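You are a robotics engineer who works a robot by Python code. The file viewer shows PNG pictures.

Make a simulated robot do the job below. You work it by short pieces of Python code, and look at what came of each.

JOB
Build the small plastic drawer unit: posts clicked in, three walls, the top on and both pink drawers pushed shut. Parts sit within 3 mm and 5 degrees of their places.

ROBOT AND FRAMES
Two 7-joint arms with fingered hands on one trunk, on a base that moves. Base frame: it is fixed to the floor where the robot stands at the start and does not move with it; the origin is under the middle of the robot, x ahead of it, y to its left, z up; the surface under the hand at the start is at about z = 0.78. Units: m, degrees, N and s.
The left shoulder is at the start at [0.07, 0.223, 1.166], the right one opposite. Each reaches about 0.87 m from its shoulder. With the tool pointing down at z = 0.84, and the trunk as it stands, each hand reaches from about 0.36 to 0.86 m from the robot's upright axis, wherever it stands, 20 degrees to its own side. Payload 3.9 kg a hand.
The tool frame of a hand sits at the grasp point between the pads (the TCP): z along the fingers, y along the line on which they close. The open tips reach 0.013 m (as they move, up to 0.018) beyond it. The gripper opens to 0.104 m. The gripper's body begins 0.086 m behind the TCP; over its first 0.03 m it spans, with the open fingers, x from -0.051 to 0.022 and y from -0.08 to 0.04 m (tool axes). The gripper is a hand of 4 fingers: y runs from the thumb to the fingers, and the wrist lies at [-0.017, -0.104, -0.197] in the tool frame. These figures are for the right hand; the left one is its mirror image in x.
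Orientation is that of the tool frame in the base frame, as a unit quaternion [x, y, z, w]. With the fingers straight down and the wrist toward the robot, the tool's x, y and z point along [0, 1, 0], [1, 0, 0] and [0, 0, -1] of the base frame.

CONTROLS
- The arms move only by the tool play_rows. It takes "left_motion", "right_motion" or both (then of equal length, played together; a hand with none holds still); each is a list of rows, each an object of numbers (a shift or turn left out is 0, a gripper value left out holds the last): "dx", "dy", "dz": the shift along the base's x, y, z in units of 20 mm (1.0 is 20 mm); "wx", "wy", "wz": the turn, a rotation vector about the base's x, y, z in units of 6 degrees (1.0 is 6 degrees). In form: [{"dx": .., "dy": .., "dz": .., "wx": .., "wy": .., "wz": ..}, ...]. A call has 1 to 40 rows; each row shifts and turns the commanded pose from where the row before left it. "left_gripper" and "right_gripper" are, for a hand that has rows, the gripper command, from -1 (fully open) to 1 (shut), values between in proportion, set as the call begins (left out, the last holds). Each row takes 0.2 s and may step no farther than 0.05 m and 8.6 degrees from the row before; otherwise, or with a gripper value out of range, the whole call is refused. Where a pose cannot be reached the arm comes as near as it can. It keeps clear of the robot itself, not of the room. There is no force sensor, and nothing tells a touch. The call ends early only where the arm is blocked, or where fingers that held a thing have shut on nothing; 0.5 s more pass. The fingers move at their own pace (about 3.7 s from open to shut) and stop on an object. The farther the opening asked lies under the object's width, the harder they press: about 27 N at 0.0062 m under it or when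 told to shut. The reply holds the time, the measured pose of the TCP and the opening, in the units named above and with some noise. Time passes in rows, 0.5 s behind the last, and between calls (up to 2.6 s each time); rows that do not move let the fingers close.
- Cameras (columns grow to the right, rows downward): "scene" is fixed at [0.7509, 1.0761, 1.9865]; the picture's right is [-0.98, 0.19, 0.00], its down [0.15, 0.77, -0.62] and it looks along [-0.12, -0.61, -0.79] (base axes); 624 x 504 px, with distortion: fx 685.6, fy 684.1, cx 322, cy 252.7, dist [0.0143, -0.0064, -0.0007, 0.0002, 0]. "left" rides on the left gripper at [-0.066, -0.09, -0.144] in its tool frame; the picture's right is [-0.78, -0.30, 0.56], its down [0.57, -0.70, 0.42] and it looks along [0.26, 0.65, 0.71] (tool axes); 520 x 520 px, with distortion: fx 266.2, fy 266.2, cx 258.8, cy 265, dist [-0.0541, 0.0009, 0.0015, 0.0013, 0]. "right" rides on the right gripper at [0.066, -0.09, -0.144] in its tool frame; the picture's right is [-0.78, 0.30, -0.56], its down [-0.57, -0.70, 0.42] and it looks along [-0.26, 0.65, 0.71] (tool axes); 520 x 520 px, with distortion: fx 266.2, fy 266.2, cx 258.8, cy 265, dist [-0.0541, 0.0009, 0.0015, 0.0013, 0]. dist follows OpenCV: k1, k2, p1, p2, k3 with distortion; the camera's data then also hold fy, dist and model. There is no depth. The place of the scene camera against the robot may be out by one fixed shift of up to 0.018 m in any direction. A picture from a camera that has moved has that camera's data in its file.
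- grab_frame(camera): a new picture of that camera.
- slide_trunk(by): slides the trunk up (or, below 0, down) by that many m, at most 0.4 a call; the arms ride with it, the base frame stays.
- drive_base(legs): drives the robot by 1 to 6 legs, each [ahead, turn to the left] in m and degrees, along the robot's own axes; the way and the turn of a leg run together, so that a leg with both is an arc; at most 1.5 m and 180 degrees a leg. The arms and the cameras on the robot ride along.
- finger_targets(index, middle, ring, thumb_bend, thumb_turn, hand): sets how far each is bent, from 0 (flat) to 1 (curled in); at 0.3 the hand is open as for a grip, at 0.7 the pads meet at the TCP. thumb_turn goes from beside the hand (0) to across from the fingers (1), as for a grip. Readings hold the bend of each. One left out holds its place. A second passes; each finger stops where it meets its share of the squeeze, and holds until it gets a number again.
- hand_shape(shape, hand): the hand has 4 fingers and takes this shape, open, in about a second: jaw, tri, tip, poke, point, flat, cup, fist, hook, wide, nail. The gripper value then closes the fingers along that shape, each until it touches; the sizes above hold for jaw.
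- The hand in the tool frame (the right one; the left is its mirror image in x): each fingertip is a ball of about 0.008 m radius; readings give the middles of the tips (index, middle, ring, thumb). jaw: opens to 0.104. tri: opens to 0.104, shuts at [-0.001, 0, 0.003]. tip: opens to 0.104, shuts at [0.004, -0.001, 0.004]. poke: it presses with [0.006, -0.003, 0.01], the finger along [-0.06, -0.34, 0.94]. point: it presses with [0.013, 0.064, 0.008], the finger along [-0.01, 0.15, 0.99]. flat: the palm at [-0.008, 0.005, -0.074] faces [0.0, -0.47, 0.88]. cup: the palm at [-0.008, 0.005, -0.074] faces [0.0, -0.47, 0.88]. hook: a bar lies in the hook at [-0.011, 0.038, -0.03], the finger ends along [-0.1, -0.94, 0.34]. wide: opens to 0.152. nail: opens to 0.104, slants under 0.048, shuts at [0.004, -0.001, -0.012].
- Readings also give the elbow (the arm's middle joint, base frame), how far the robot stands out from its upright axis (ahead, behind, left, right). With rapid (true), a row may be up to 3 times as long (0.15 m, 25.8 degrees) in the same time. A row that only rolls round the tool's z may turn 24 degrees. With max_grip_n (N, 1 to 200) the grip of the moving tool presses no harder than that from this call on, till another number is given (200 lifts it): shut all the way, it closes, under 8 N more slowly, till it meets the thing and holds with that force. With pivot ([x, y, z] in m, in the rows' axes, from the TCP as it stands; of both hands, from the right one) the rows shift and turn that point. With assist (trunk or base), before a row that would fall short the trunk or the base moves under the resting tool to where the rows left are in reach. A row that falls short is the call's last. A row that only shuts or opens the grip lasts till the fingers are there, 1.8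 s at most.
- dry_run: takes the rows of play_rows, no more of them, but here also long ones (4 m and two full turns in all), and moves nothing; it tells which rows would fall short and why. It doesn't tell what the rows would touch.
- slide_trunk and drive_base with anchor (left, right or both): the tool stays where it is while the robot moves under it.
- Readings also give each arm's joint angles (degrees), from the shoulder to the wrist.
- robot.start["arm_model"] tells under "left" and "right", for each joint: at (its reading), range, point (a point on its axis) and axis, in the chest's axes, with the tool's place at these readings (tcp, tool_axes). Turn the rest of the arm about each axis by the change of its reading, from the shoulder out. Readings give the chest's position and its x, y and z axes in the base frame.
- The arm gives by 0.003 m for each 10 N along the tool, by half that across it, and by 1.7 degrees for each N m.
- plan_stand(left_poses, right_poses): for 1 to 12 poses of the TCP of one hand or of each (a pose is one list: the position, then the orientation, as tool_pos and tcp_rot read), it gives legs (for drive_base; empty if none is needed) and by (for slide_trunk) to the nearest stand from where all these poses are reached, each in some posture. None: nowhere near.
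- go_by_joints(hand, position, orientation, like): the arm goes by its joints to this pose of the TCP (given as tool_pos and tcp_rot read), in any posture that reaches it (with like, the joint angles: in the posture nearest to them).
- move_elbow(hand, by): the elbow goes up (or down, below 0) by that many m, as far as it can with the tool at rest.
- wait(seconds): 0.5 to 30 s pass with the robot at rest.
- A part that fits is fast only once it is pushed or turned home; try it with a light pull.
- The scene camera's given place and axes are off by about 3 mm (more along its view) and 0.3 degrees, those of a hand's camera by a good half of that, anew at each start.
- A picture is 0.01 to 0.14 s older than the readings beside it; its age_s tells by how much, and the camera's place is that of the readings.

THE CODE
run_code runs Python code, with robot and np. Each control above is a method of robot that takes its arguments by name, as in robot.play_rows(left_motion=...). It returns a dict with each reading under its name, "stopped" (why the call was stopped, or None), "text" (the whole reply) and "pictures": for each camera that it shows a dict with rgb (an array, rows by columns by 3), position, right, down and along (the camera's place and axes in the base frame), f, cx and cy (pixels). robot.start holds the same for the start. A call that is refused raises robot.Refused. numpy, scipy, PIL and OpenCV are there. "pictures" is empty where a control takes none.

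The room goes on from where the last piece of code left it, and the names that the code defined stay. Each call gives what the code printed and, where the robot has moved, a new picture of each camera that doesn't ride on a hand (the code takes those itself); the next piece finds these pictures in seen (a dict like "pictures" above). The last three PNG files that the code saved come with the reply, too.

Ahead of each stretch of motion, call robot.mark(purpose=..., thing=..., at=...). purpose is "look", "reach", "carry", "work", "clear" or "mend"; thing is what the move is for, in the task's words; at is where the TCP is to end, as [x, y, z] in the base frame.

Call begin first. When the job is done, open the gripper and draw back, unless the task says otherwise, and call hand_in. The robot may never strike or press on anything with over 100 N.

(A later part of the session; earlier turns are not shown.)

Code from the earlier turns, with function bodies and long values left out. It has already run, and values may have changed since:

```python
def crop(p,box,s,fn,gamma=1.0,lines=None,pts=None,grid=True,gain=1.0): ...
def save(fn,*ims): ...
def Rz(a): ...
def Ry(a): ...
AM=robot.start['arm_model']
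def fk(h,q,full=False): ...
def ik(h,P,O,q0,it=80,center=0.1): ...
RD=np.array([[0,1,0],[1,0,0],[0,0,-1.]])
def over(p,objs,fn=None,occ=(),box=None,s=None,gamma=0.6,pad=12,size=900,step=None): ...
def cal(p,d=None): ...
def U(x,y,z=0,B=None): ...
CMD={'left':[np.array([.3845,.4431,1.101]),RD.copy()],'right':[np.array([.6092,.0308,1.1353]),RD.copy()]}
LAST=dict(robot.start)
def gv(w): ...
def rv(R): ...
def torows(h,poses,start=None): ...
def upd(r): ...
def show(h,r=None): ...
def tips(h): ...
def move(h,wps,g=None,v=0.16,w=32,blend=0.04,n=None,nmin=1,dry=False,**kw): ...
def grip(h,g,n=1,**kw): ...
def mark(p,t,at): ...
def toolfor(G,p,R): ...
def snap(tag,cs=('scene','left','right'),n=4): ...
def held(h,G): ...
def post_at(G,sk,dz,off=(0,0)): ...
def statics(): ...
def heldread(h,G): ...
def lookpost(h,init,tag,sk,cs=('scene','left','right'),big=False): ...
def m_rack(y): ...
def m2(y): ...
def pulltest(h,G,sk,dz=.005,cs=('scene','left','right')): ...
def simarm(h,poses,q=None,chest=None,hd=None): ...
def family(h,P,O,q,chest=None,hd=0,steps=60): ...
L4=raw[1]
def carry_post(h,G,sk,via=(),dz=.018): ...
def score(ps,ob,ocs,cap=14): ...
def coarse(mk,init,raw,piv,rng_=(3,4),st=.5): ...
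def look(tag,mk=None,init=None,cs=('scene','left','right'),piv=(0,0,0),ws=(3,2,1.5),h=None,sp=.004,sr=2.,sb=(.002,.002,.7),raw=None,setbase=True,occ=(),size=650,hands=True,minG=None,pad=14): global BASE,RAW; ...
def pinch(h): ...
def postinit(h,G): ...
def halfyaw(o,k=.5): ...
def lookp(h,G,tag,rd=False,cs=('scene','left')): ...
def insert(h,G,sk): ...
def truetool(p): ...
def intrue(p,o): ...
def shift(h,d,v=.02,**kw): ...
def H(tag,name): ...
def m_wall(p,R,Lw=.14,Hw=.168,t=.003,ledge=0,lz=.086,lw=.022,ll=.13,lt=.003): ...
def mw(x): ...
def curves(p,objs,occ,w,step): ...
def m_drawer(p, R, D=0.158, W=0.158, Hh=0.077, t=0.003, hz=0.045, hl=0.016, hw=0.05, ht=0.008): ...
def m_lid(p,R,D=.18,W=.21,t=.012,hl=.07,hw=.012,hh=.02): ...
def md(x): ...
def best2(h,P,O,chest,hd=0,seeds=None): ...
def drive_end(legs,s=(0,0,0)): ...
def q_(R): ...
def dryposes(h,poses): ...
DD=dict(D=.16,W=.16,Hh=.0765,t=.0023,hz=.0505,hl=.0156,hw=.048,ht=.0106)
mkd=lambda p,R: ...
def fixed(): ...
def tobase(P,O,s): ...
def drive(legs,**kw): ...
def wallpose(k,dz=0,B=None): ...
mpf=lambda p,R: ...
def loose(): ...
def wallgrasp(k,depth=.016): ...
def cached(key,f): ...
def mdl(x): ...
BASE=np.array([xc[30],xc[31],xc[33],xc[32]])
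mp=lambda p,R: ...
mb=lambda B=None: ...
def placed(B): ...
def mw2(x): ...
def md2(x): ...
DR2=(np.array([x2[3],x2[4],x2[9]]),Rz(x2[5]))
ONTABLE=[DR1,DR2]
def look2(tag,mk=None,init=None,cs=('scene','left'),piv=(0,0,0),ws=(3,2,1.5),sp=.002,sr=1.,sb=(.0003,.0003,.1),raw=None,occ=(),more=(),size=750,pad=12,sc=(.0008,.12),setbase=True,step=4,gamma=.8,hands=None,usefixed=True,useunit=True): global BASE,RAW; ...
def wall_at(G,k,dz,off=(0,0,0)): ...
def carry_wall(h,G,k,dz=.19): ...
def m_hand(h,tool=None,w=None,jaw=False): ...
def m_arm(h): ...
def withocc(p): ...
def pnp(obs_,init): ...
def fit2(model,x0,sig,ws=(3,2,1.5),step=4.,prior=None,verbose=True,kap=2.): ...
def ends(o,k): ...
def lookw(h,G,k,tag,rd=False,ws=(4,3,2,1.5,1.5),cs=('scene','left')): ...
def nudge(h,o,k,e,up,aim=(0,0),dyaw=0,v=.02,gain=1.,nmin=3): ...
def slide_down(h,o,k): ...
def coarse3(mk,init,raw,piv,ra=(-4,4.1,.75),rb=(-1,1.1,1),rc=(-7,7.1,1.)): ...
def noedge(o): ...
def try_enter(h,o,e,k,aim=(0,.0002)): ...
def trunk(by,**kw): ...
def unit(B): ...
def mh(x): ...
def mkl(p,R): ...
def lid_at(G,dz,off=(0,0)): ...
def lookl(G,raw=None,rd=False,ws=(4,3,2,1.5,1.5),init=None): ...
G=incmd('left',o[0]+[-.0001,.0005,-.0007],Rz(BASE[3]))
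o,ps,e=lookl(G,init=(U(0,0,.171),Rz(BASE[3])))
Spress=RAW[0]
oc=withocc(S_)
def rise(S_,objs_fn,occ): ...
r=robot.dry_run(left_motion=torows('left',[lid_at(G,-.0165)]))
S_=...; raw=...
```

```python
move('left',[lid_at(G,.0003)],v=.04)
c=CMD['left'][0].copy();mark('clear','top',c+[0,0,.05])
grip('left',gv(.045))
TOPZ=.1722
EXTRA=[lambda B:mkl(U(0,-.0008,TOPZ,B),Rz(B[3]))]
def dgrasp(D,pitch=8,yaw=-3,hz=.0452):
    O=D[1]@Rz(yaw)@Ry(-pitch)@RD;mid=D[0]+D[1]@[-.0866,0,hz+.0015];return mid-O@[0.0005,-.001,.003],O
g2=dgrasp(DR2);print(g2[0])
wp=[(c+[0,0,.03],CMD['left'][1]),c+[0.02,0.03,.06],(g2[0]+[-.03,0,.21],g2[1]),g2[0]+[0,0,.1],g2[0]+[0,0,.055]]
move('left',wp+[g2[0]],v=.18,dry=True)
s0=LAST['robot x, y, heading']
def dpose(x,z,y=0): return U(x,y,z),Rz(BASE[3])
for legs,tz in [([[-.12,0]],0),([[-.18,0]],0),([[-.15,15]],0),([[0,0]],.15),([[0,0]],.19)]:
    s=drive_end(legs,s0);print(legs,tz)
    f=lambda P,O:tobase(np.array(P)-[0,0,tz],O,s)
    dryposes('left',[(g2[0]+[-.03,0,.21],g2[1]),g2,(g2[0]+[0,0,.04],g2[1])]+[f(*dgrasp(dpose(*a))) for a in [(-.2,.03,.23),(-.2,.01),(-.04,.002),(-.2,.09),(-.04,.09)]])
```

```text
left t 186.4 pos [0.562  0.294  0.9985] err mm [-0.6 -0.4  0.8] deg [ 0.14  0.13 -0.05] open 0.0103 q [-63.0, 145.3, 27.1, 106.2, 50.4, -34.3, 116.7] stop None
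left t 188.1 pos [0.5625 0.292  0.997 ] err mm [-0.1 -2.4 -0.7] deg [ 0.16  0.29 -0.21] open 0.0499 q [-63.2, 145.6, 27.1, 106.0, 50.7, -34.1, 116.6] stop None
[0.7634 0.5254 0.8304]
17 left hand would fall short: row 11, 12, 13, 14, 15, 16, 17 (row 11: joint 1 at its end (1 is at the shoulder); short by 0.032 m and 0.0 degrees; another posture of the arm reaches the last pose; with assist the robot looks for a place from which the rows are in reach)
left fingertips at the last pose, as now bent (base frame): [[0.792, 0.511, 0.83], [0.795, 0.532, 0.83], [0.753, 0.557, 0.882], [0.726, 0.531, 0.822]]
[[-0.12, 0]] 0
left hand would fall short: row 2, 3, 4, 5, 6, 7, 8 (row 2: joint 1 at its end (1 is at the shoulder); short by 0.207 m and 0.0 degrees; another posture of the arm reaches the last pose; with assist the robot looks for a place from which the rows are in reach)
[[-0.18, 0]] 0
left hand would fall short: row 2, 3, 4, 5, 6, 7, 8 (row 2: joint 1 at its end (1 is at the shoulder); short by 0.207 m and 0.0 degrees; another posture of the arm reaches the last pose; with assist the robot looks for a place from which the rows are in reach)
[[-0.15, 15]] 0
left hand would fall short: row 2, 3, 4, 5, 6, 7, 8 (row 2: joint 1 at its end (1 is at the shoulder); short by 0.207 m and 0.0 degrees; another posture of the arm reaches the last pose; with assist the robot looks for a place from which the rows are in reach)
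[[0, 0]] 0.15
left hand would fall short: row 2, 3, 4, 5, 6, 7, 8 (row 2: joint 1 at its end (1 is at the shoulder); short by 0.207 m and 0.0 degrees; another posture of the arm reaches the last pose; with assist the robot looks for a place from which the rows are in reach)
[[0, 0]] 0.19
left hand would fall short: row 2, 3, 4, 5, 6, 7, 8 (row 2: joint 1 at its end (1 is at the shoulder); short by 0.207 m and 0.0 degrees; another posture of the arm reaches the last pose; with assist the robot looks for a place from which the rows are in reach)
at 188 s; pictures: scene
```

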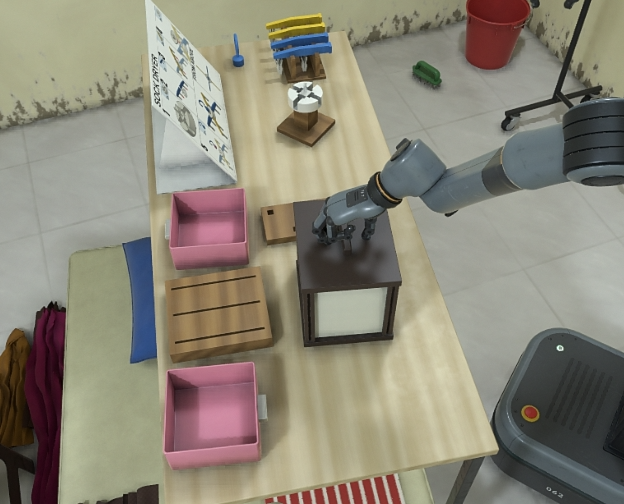

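```python
import inspect, time
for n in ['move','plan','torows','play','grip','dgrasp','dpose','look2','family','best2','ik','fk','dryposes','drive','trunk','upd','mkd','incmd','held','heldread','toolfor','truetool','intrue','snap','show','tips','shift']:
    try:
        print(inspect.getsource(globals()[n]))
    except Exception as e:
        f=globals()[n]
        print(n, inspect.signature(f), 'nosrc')
print(DD)
print(LAST.keys())
print(LAST['text'])
```

```text
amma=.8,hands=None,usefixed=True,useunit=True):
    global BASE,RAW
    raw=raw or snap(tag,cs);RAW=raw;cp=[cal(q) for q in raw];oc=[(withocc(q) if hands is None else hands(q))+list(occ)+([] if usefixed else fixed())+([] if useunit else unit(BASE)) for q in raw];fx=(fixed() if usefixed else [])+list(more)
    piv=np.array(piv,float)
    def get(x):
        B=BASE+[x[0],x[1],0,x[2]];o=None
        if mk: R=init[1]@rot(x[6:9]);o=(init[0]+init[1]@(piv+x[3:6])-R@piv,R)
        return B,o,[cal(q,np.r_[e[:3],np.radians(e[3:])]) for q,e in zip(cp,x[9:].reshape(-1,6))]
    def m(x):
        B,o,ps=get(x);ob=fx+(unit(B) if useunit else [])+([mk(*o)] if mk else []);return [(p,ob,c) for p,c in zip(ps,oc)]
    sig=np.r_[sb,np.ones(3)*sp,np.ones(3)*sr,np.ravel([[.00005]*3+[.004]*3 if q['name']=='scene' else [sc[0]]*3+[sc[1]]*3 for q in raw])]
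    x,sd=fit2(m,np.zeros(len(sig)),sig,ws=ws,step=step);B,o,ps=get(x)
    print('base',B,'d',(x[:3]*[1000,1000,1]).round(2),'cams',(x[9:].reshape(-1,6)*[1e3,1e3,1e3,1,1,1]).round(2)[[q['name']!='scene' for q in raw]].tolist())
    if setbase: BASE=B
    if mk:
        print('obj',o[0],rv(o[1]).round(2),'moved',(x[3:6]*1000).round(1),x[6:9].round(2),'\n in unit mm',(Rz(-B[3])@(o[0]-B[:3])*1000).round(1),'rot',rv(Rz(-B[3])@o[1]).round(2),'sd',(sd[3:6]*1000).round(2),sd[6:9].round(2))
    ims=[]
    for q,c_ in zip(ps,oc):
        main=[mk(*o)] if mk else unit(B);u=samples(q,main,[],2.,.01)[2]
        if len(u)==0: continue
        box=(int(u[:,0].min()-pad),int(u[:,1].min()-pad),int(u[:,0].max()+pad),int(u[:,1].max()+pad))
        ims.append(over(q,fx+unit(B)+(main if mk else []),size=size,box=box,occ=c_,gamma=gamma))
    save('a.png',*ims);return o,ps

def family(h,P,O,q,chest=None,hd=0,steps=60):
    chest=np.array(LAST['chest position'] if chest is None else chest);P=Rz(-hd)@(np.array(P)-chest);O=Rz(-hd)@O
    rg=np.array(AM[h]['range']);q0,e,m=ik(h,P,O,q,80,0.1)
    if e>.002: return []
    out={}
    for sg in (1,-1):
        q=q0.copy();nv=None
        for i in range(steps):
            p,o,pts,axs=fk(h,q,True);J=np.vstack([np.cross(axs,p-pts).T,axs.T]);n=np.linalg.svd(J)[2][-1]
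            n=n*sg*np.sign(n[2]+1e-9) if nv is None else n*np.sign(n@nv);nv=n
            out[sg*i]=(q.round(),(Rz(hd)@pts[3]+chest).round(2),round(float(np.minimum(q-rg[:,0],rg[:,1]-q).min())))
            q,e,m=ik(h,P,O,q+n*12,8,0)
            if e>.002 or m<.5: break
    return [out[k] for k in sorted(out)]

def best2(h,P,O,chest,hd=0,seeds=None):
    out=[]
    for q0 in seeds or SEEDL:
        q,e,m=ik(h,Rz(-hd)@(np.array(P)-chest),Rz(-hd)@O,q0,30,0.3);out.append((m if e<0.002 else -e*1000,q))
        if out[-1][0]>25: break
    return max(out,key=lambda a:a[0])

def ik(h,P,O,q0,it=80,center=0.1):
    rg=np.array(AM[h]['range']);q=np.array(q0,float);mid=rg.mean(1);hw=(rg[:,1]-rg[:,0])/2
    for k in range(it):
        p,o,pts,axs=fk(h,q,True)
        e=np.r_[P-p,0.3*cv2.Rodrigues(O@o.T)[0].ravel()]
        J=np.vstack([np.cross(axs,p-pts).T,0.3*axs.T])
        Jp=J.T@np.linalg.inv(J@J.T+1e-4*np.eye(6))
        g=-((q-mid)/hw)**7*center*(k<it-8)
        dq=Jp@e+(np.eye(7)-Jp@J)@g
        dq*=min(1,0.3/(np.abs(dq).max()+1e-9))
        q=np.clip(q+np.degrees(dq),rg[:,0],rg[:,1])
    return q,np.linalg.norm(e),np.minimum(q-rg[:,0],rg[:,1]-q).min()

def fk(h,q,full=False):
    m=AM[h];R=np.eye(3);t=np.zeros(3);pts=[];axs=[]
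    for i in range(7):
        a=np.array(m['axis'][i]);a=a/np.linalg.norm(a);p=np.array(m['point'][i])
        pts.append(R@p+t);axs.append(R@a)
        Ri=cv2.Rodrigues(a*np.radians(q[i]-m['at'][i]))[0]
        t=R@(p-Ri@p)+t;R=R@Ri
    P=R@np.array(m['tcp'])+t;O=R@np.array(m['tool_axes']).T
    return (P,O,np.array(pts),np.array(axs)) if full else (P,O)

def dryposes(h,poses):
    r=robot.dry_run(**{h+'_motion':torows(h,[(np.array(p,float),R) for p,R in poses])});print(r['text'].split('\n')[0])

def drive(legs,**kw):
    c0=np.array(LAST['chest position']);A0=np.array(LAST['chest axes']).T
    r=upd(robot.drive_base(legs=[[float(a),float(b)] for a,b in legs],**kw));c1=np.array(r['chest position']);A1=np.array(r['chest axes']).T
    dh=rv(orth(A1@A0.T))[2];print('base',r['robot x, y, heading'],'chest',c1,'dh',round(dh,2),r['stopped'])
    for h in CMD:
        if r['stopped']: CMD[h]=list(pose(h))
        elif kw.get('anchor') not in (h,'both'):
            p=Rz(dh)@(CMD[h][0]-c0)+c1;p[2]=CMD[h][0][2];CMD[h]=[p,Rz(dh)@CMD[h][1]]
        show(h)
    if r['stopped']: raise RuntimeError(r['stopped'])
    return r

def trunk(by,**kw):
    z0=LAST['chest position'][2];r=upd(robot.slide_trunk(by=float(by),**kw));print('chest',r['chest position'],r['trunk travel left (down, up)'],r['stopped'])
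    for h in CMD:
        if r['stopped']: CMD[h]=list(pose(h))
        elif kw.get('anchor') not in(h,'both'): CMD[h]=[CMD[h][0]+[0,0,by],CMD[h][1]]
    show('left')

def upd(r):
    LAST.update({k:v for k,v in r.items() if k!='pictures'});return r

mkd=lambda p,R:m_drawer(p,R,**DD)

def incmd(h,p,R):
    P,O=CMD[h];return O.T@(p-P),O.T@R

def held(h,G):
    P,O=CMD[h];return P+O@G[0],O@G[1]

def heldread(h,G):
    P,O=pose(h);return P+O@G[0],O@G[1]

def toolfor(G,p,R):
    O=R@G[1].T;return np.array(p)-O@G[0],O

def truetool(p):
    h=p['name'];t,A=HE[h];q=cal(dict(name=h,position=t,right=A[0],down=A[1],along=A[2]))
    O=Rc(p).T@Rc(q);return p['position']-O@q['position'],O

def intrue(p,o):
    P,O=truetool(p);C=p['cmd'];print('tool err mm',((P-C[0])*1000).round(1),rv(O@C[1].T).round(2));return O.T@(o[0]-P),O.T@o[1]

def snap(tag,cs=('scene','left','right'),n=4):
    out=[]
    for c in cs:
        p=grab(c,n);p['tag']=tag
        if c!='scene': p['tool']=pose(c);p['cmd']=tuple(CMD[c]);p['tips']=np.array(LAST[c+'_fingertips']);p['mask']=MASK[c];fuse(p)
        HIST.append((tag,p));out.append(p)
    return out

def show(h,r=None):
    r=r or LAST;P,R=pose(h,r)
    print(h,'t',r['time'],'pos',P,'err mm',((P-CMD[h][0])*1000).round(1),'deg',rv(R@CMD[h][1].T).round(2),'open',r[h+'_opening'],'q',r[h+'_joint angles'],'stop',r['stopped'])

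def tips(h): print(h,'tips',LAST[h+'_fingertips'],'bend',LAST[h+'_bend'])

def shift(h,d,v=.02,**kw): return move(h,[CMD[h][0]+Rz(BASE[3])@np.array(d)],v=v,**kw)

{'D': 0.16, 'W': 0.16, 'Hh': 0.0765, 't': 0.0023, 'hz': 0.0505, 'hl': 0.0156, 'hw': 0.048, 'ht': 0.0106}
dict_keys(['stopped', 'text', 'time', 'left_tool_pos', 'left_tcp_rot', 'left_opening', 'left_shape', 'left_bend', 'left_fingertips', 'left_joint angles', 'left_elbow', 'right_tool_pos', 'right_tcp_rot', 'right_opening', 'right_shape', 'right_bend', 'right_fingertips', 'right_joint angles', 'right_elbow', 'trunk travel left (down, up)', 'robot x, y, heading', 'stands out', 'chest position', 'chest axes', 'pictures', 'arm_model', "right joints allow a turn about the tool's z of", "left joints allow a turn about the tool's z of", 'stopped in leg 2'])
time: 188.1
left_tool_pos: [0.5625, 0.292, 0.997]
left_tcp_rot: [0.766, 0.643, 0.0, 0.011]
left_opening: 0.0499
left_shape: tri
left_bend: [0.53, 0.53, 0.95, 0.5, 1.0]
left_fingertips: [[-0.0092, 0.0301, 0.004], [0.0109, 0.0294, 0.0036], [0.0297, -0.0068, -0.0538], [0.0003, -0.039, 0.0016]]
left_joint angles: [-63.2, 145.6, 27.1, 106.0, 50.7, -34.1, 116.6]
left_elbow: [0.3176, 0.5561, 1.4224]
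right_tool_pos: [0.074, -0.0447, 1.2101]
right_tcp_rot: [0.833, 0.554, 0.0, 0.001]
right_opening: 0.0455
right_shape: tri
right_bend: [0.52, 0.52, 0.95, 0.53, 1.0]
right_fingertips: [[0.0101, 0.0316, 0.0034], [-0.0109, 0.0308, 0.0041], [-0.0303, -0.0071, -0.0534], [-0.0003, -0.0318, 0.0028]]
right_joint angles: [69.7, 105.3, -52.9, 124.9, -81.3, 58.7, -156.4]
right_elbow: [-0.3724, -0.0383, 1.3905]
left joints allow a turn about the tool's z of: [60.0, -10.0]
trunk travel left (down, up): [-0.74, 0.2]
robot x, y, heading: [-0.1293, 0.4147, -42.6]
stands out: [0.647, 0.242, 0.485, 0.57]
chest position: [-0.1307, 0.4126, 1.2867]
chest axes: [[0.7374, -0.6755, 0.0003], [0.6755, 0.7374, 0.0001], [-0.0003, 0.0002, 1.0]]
at 188 s; pictures: none, as the robot has not moved
```

```python
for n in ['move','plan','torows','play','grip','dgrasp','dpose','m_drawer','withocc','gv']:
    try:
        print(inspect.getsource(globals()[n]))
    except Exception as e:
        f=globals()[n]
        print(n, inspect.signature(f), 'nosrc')
raw=snap('ctx',('scene','left'))
save('a.png',crop(raw[0],(170,90,560,440),2),raw[1]['rgb'])
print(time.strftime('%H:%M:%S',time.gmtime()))
```

```text
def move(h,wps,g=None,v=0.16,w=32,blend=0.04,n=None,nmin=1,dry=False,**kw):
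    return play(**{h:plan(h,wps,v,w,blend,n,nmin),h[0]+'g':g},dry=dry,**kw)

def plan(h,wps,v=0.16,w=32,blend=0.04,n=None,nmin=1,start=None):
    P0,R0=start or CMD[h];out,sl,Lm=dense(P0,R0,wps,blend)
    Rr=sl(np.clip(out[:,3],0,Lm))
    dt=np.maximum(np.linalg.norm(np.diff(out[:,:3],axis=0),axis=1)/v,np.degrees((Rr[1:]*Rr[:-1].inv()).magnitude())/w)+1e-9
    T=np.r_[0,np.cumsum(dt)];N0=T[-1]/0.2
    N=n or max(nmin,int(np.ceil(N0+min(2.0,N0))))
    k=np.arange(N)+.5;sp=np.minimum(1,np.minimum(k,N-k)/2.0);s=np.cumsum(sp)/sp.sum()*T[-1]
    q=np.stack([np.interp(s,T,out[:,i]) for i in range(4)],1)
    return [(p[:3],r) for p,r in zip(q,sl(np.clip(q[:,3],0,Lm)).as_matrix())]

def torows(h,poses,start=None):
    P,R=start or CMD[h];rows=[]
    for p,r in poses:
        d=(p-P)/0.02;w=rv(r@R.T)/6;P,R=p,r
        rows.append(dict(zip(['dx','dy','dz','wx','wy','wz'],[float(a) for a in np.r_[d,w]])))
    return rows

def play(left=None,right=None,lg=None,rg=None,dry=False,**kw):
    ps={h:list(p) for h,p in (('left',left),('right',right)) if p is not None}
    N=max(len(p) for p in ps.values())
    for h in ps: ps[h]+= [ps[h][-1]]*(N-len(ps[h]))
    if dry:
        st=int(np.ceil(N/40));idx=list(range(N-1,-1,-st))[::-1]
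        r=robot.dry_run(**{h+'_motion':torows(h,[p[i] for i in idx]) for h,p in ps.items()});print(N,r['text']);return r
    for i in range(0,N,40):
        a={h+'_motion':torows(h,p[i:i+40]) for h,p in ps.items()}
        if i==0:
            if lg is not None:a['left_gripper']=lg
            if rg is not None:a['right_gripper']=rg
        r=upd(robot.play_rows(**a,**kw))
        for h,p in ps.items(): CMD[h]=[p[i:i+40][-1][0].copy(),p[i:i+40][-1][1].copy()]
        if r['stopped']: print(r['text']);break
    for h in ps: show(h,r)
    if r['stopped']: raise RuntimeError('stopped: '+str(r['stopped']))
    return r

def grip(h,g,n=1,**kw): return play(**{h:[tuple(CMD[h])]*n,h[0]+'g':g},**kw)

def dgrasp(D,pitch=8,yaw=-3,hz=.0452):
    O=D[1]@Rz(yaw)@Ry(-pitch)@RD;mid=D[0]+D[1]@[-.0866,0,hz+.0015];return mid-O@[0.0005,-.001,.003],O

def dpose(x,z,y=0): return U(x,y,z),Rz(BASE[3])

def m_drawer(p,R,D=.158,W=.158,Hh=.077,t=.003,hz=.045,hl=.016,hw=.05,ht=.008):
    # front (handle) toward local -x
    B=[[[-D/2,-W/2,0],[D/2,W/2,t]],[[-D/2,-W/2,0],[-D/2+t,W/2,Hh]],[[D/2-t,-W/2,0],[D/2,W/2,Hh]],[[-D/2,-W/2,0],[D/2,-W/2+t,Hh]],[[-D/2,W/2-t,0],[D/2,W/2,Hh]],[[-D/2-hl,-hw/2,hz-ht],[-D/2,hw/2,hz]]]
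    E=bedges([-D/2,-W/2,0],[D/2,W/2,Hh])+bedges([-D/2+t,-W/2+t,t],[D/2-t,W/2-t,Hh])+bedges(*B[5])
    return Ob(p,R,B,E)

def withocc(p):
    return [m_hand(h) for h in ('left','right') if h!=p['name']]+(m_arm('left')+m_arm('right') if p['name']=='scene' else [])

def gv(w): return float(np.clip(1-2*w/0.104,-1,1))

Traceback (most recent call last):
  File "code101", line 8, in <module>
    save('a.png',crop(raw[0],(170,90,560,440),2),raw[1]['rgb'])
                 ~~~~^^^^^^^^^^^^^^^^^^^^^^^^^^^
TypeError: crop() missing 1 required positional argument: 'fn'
at 188 s; pictures: none, as the robot has not moved
```

```python
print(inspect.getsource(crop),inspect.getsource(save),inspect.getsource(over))
crop(raw[0],(170,90,560,440),3,'a.png');crop(raw[1],(0,0,520,520),2,'b.png')
```

```text
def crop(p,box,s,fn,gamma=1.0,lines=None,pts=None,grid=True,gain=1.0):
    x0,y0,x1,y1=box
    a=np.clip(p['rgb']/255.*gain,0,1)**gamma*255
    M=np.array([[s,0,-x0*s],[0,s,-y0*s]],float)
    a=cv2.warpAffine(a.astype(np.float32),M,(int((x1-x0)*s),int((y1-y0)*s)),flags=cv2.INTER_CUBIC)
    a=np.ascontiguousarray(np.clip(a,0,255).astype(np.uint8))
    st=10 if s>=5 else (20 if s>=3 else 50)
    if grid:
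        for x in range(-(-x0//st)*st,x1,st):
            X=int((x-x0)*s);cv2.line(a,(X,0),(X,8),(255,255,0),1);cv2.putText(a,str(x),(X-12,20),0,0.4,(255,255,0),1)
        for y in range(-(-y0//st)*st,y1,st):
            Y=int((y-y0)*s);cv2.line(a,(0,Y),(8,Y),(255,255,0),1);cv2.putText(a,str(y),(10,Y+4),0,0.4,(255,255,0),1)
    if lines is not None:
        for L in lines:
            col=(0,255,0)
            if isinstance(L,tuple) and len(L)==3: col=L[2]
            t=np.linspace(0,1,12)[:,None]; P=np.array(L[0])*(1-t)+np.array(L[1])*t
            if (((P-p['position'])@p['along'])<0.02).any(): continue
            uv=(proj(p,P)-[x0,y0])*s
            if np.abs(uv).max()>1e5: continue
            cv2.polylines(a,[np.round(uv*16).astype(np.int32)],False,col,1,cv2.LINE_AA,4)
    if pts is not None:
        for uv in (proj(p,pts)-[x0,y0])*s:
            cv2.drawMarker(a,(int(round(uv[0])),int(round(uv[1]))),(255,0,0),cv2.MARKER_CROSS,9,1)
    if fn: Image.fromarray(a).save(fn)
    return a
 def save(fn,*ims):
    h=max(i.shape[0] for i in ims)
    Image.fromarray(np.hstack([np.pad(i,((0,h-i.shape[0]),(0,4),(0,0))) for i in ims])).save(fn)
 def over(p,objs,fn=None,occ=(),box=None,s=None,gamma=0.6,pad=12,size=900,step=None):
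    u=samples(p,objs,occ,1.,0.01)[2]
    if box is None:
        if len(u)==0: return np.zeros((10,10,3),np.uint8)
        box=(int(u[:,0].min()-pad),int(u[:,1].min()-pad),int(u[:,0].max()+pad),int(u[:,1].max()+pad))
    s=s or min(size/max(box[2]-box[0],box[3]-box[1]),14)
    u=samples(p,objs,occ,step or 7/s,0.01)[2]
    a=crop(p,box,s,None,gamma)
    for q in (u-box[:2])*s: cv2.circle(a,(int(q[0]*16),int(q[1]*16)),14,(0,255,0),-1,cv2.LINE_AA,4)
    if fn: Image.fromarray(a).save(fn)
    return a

at 188 s; pictures: a.png, b.png
```

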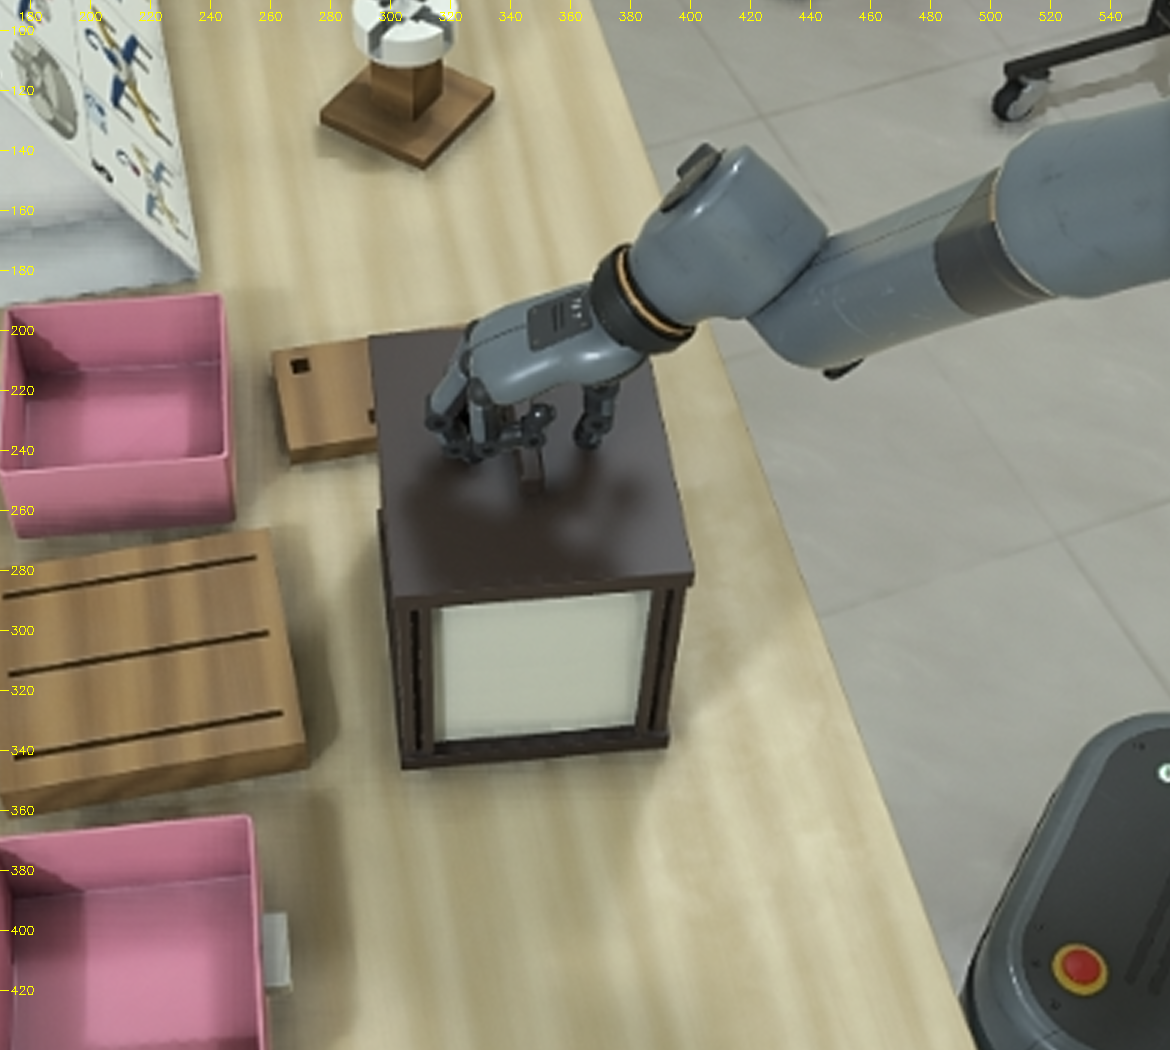

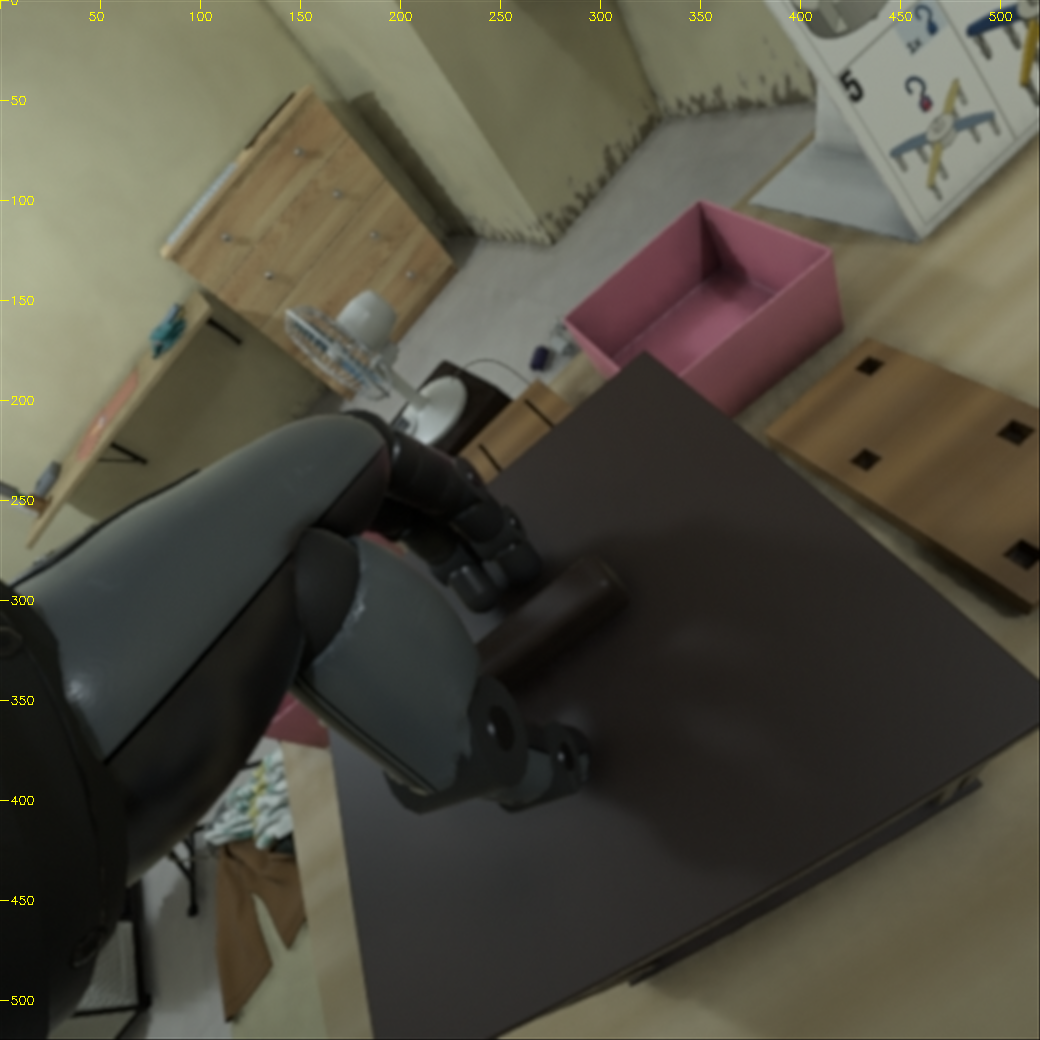

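```python
print(AM['left']['range'])
g2=dgrasp(DR2);print(g2[0],rv(g2[1]@RD.T))
G2=(g2[1].T@(DR2[0]-g2[0]),g2[1].T@DR2[1]);print(G2)
ch=np.array(LAST['chest position']);hd=-42.5
PS=dict(now=tuple(CMD['left']),up=(CMD['left'][0]+[0.03,0.06,.05],CMD['left'][1]),g2=g2,pre=toolfor(G2,*dpose(-.185,.004)),ins=toolfor(G2,*dpose(-.05,.002)),shut=toolfor(G2,*dpose(-.0045,.002)),side=toolfor(G2,*dpose(-.185,.02,.21)))
for dz in (-.06,0,.06,.14):
    print('dz',dz)
    for k,(P,O) in PS.items():
        m,q=best2('left',P,O,ch+[0,0,dz],hd)
        sh=ch+[0,0,dz]+Rz(hd)@fk('left',q,True)[2][1];W=P+O@[.017,-.104,-.197]
        print('  ',k,P.round(3),round(m,1),q.round(),'ws',round(np.linalg.norm(W-sh),3))
for a in family('left',*PS['up'],LAST['left_joint angles'],hd=hd): print(a)
```

```text
[[-66.0, 170.0], [-23.0, 147.0], [-147.0, 147.0], [2.0, 144.0], [-164.0, 164.0], [-115.0, 115.0], [-172.0, 172.0]]
[0.7634 0.5254 0.8304] [-0.5258 -7.9885 -7.5193]
(array([0.005 , 0.0781, 0.0613]), array([[ 0.0523,  0.9986,  0.    ],
       [ 0.9889, -0.0518,  0.1392],
       [ 0.139 , -0.0073, -0.9903]]))
dz -0.06
   now [0.563 0.294 0.998] 29.3 [ 28.  78. -35. 115.  42. -75.  78.] ws 0.428
   up [0.593 0.354 1.048] 29.2 [ 20.  91. -24. 115.  54. -69.  72.] ws 0.434
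   g2 [0.763 0.525 0.83 ] 56.4 [ 19.  66. -32.  58.  44. -29.  45.] ws 0.602
   pre [0.292 0.32  0.852] 13.2 [-33.   7. -32. 131. -46. -73.  57.] ws 0.287
   ins [0.427 0.308 0.85 ] 25.7 [-13.   6. -13. 118. -28. -73.  46.] ws 0.359
   shut [0.472 0.304 0.85 ] 26.1 [  6.  61. -40. 118.   2. -75.  91.] ws 0.386
   side [0.312 0.529 0.868] -19.3 [-66.  29.  -3. 144. -23. -45.  65.] ws 0.232
dz 0
   now [0.563 0.294 0.998] 33.2 [ 23.  72. -37. 111.  33. -71.  79.] ws 0.438
   up [0.593 0.354 1.048] 31.1 [ 16.  85. -27. 113.  45. -66.  74.] ws 0.437
   g2 [0.763 0.525 0.83 ] 41.4 [ 24.  57. -36.  43.  44. -22.  40.] ws 0.625
   pre [0.292 0.32  0.852] 22.9 [-34.   8. -31. 121. -47. -65.  65.] ws 0.332
   ins [0.427 0.308 0.85 ] 29.9 [ -0.  53. -43. 114. -10. -73.  94.] ws 0.391
   shut [0.472 0.304 0.85 ] 35.8 [  4.  53. -41. 108.  -5. -69.  92.] ws 0.42
   side [0.312 0.529 0.868] 8.7 [-35. 102. -50. 135. -36. -64. 146.] ws 0.273
dz 0.06
   now [0.563 0.294 0.998] 39.0 [ 20.  66. -39. 105.  25. -67.  79.] ws 0.456
   up [0.593 0.354 1.048] 35.1 [ 14.  79. -30. 109.  37. -62.  75.] ws 0.448
   g2 [0.763 0.525 0.83 ] -9.2 [ 41.  49. -90.  21.  90.  -4.  36.] ws 0.653
   pre [0.292 0.32  0.852] 30.1 [-12.  42. -53. 114. -32. -77. 102.] ws 0.374
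   ins [0.427 0.308 0.85 ] 41.4 [ -2.  46. -44. 103. -17. -66.  95.] ws 0.433
   shut [0.472 0.304 0.85 ] 47.3 [  2.  46. -42.  97. -12. -62.  93.] ws 0.459
   side [0.312 0.529 0.868] 19.3 [ -3.  92. -84. 125. -38. -66. 149.] ws 0.322
dz 0.14
   now [0.563 0.294 0.998] 50.0 [ 17.  56. -41.  94.  16. -60.  80.] ws 0.49
   up [0.593 0.354 1.048] 43.6 [ 12.  69. -34. 100.  26. -57.  76.] ws 0.474
   g2 [0.763 0.525 0.83 ] -56.5 [ 36.  41. -92.  14.  88.   1.  41.] ws 0.698
   pre [0.292 0.32  0.852] 47.9 [-13.  34. -52.  96. -39. -66. 107.] ws 0.444
   ins [0.427 0.308 0.85 ] 58.0 [ -2.  35. -43.  84. -26. -55.  99.] ws 0.495
   shut [0.472 0.304 0.85 ] 57.8 [  3.  35. -41.  78. -22. -51.  96.] ws 0.518
   side [0.312 0.529 0.868] 26.4 [-14.  76. -71. 107. -41. -60. 146.] ws 0.398
(array([-42., 145.,   4., 110.,  57., -23., 111.]), array([0.29, 0.57, 1.47]), 2)
(array([-45., 140.,  10., 109.,  58., -28., 105.]), array([0.29, 0.6 , 1.45]), 7)
(array([-49., 135.,  17., 109.,  58., -33., 101.]), array([0.3 , 0.62, 1.44]), 12)
(array([-55., 131.,  25., 109.,  58., -37.,  97.]), array([0.3 , 0.63, 1.42]), 11)
(array([-61., 128.,  34., 108.,  57., -40.,  94.]), array([0.3 , 0.64, 1.41]), 5)
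at 188 s; pictures: none, as the robot has not moved
```

```python
def fkb(q,ch=None,hd=-42.5,h='left'):
    ch=np.array(LAST['chest position'] if ch is None else ch);P,O,pts,axs=fk(h,q,True);return ch+Rz(hd)@P,Rz(hd)@O,ch+pts@Rz(hd).T
def ikb(P,O,q0,ch=None,hd=-42.5,h='left',center=0.1):
    ch=np.array(LAST['chest position'] if ch is None else ch);return ik(h,Rz(-hd)@(np.array(P)-ch),Rz(-hd)@O,q0,80,center)
P1=CMD['left'][0]+[0.015,0.02,.06];q1,e,m=ikb(P1,CMD['left'][1],LAST['left_joint angles']);print(q1.round(),e,m)
P2=np.array([0.745,0.527,0.95]);q2,e,m=ikb(P2,g2[1],[19,70,-32,65,44,-35,45]);print(q2.round(),e,m)
for t in np.linspace(0,1,11):
    P,O,pts=fkb(q1*(1-t)+q2*t);print(round(t,1),P.round(3),rv(O@RD.T).round(),pts[3].round(2),pts[5].round(2))
for a in family('left',P2,g2[1],q2,hd=hd)[::2]: print(a)
raw=snap('d2',('scene',));o,ps=look2('d2',mkd,DR2,raw=raw,piv=[0,0,0],sp=[.005,.005,.0002],sr=[.02,.02,2])
```

```text
[-52. 138.  24. 109.  61. -37. 102.] 2.7194799110210365e-16 8.692097890262858
[ 11.  76. -27.  74.  45. -35.  51.] 2.0014830212433605e-16 69.91864836181986
0.0 [0.578 0.314 1.058] [ -1.  -1. -10.] [0.3  0.6  1.44] [0.47 0.35 1.25]
0.1 [0.631 0.36  1.098] [-2. -6. -7.] [0.29 0.63 1.44] [0.51 0.4  1.28]
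0.2 [0.671 0.41  1.128] [ -2. -11.  -4.] [0.29 0.66 1.43] [0.53 0.44 1.3 ]
0.3 [0.701 0.461 1.144] [ -2. -13.  -2.] [0.28 0.69 1.41] [0.55 0.49 1.31]
0.4 [0.722 0.508 1.146] [ -2. -15.   0.] [0.28 0.71 1.39] [0.57 0.53 1.31]
0.5 [0.736 0.547 1.133] [ -2. -15.   2.] [0.27 0.72 1.36] [0.58 0.57 1.29]
0.6 [0.745 0.574 1.108] [ -2. -15.   2.] [0.28 0.73 1.33] [0.59 0.59 1.27]
0.7 [0.749 0.586 1.073] [ -2. -14.   2.] [0.28 0.73 1.3 ] [0.6  0.6  1.24]
0.8 [0.75  0.582 1.033] [ -2. -12.   0.] [0.29 0.73 1.27] [0.61 0.6  1.2 ]
0.9 [0.749 0.562 0.99 ] [ -1. -10.  -3.] [0.29 0.71 1.24] [0.61 0.59 1.17]
1.0 [0.745 0.527 0.95 ] [-1. -8. -8.] [0.3  0.69 1.21] [0.62 0.56 1.13]
(array([  74.,   87., -129.,   60.,  -32.,    4.,  171.]), array([0.35, 0.63, 1.33]), 1)
(array([  76.,   87., -134.,   63.,  -15.,    1.,  156.]), array([0.35, 0.63, 1.33]), 13)
(array([  77.,   87., -135.,   67.,    2.,   -2.,  140.]), array([0.35, 0.63, 1.33]), 12)
(array([  74.,   88., -131.,   70.,   17.,   -5.,  123.]), array([0.34, 0.64, 1.33]), 16)
(array([  69.,   89., -121.,   73.,   29.,   -9.,  107.]), array([0.34, 0.65, 1.33]), 26)
(array([  59.,   90., -106.,   75.,   38.,  -13.,   94.]), array([0.34, 0.66, 1.31]), 41)
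(array([ 47.,  91., -90.,  75.,  43., -17.,  83.]), array([0.33, 0.67, 1.3 ]), 56)
(array([ 35.,  89., -72.,  76.,  46., -21.,  74.]), array([0.32, 0.68, 1.28]), 58)
(array([ 24.,  86., -54.,  75.,  48., -26.,  66.]), array([0.32, 0.69, 1.26]), 61)
(array([ 14.,  80., -36.,  75.,  47., -32.,  57.]), array([0.31, 0.69, 1.23]), 67)
(array([  9.,  71., -19.,  74.,  43., -39.,  46.]), array([0.3 , 0.69, 1.19]), 70)
(array([  8.,  60.,  -4.,  72.,  36., -46.,  35.]), array([0.28, 0.67, 1.15]), 69)
(array([ 11.,  48.,  10.,  71.,  28., -52.,  23.]), array([0.28, 0.64, 1.11]), 63)
(array([ 17.,  37.,  23.,  70.,  19., -57.,  11.]), array([0.27, 0.59, 1.08]), 58)
(array([ 24.,  28.,  36.,  68.,   9., -59.,  -1.]), array([0.27, 0.54, 1.08]), 51)
(array([ 33.,  22.,  51.,  66.,  -2., -60., -12.]), array([0.28, 0.49, 1.08]), 45)
(array([ 43.,  18.,  65.,  64., -12., -59., -23.]), array([0.29, 0.44, 1.11]), 41)
(array([ 54.,  16.,  81.,  62., -23., -56., -33.]), array([0.31, 0.41, 1.14]), 39)
(array([ 64.,  18.,  96.,  60., -34., -52., -43.]), array([0.32, 0.39, 1.18]), 41)
(array([ 73.,  22., 112.,  58., -45., -46., -51.]), array([0.34, 0.39, 1.23]), 35)
(array([ 81.,  29., 127.,  57., -56., -40., -59.]), array([0.35, 0.4 , 1.27]), 20)
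(array([ 87.,  37., 142.,  55., -69., -33., -65.]), array([0.36, 0.42, 1.31]), 5)
n,med [(698, 0.13)] cost 446
base [ 0.5624  0.2956  0.7979 -5.2715] d [ 0.04 -0.1   0.02] cams []
obj [0.8494 0.5191 0.7809] [-0.02  0.01 -4.83] moved [ 0.2 -0.   0.3] [-0.02  0.01 -0.3 ] 
 in unit mm [265.2 248.8 -17.1] rot [-0.02  0.01  0.44] sd [0.13 0.15 0.2 ] [0.02 0.02 0.08]
at 188 s; pictures: a.png
```

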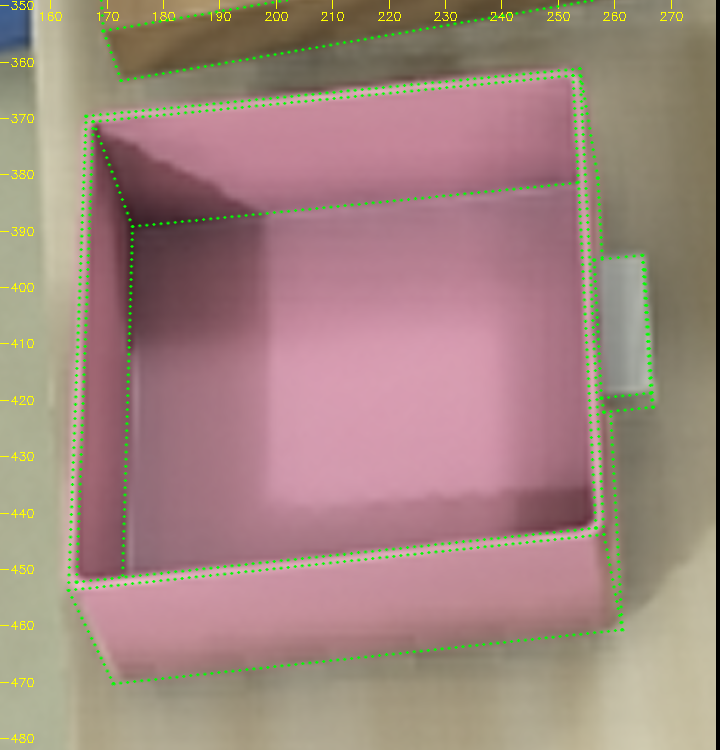

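```python
DR2=(o[0],Rz(rv(o[1])[2]));ONTABLE[1]=DR2;g2=dgrasp(DR2)
mark('clear','top',P1)
move('left',[CMD['left'][0]+[0,0,.035],P1],v=.14,blend=.02)
P2=g2[0]+[-.004,0,.095]
mark('reach','pink drawer',g2[0])
r=upd(robot.go_by_joints(hand='left',position=[float(a) for a in P2],orientation=[float(a) for a in q_(g2[1])],like=[13,76,-32,68,46,-32,52]))
CMD['left']=[P2.copy(),g2[1].copy()];show('left');print(r['text'])
raw=snap('d2a',('scene','left'))
crop(raw[0],(120,150,560,500),2.5,'a.png');crop(raw[1],(0,0,520,520),2,'b.png')
```

```text
left t 189.6 pos [0.5776 0.3149 1.0569] err mm [-0.   0.5 -0.8] deg [ 0.15  0.13 -0.21] open 0.0421 q [-51.1, 138.7, 23.1, 109.5, 61.3, -36.4, 102.0] stop None
left t 192.3 pos [0.7591 0.5268 0.9257] err mm [-0.5  1.   0. ] deg [0.05 0.03 0.11] open 0.0425 q [16.2, 71.1, -30.4, 65.9, 45.7, -32.8, 47.0] stop None
time: 192.3
left_tool_pos: [0.7591, 0.5268, 0.9257]
left_tcp_rot: [0.751, 0.656, 0.046, 0.052]
left_opening: 0.0425
left_shape: tri
left_bend: [0.53, 0.53, 0.95, 0.53, 1.0]
left_fingertips: [[-0.009, 0.0302, 0.0048], [0.0109, 0.0294, 0.0036], [0.0297, -0.0068, -0.0538], [0.0005, -0.0309, 0.0031]]
left_joint angles: [16.2, 71.1, -30.4, 65.9, 45.7, -32.8, 47.0]
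left_elbow: [0.31, 0.6698, 1.1962]
right_tool_pos: [0.0741, -0.045, 1.2098]
right_tcp_rot: [0.833, 0.554, 0.0, 0.001]
right_opening: 0.0455
right_shape: tri
right_bend: [0.52, 0.52, 0.95, 0.53, 1.0]
right_fingertips: [[0.0101, 0.0316, 0.0034], [-0.0109, 0.0308, 0.0041], [-0.0303, -0.0071, -0.0534], [-0.0003, -0.0318, 0.0028]]
right_joint angles: [69.6, 105.4, -53.0, 124.9, -81.3, 58.6, -156.4]
right_elbow: [-0.3717, -0.0358, 1.3925]
trunk travel left (down, up): [-0.74, 0.2]
robot x, y, heading: [-0.1293, 0.4147, -42.6]
stands out: [0.631, 0.242, 0.738, 0.569]
chest position: [-0.1302, 0.4125, 1.2869]
chest axes: [[0.7371, -0.6758, 0.0], [0.6758, 0.7371, -0.0001], [0.0001, 0.0001, 1.0]]
at 192 s; pictures: scene, a.png, b.png
```

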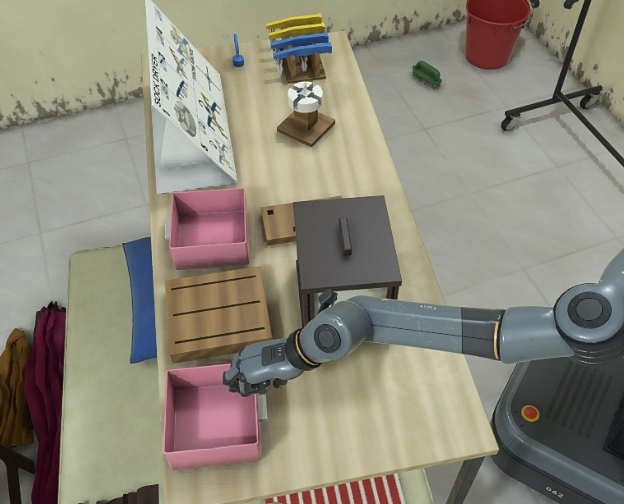

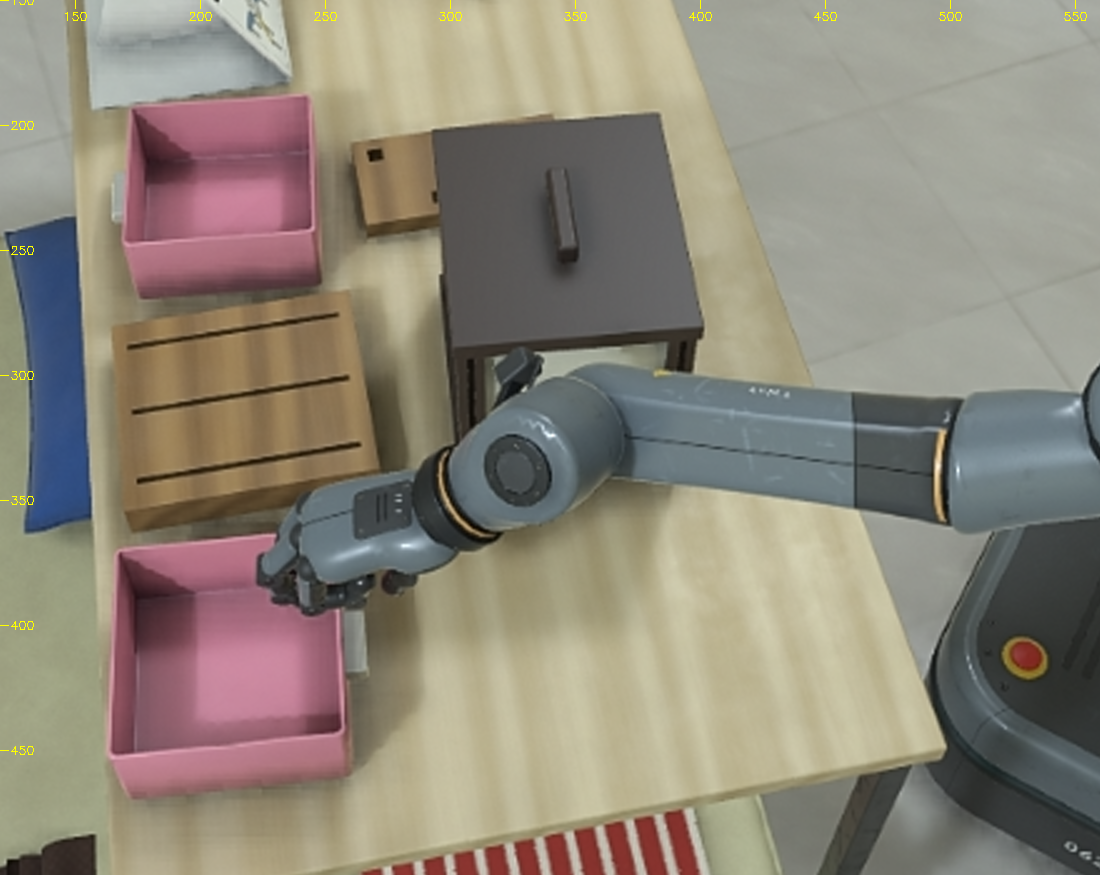

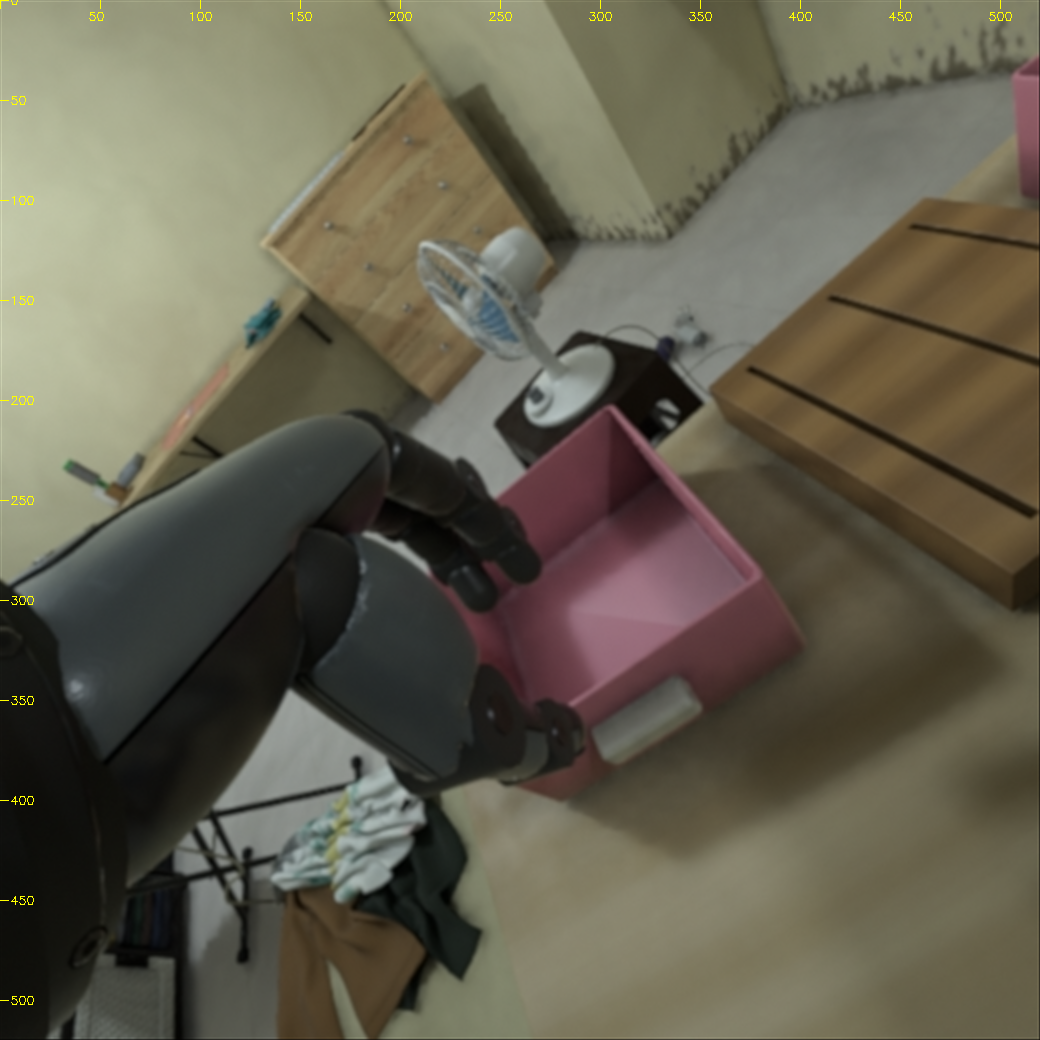

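```python
raw[1]['mask']=L4['mask']
o,ps=look2('d2a',mkd,DR2,raw=raw,piv=[0,0,0],sp=[.005,.005,.0003],sr=[.02,.02,2],size=780)
print(intrue(ps[1],o))
over(ps[1],[mkd(*o)],'b.png',box=(270,300,400,410),size=1000)
crop(ps[1],(270,300,400,410),8,'c.png',gamma=.7)
```

```text
n,med [(536, 0.14), (418, 0.15)] cost 464
base [ 0.5623  0.2952  0.7979 -5.2541] d [-0.13 -0.4   0.02] cams [[0.49, -0.66, 0.72, -0.2, 0.05, -0.1]]
obj [0.8495 0.5188 0.7809] [-0.02 -0.   -4.82] moved [ 0.2 -0.3 -0. ] [-0.02 -0.    0.  ] 
 in unit mm [265.5 248.9 -17.1] rot [-0.02 -0.    0.43] sd [0.13 0.1  0.2 ] [0.02 0.02 0.05]
tool err mm [-0.2  0.1 -0.5] [0.02 0.22 0.19]
(array([0.005 , 0.0699, 0.1552]), array([[ 0.049 ,  0.9988,  0.0002],
       [ 0.9896, -0.0486,  0.1353],
       [ 0.1351, -0.0064, -0.9908]]))
at 192 s; pictures: a.png, b.png, c.png
```

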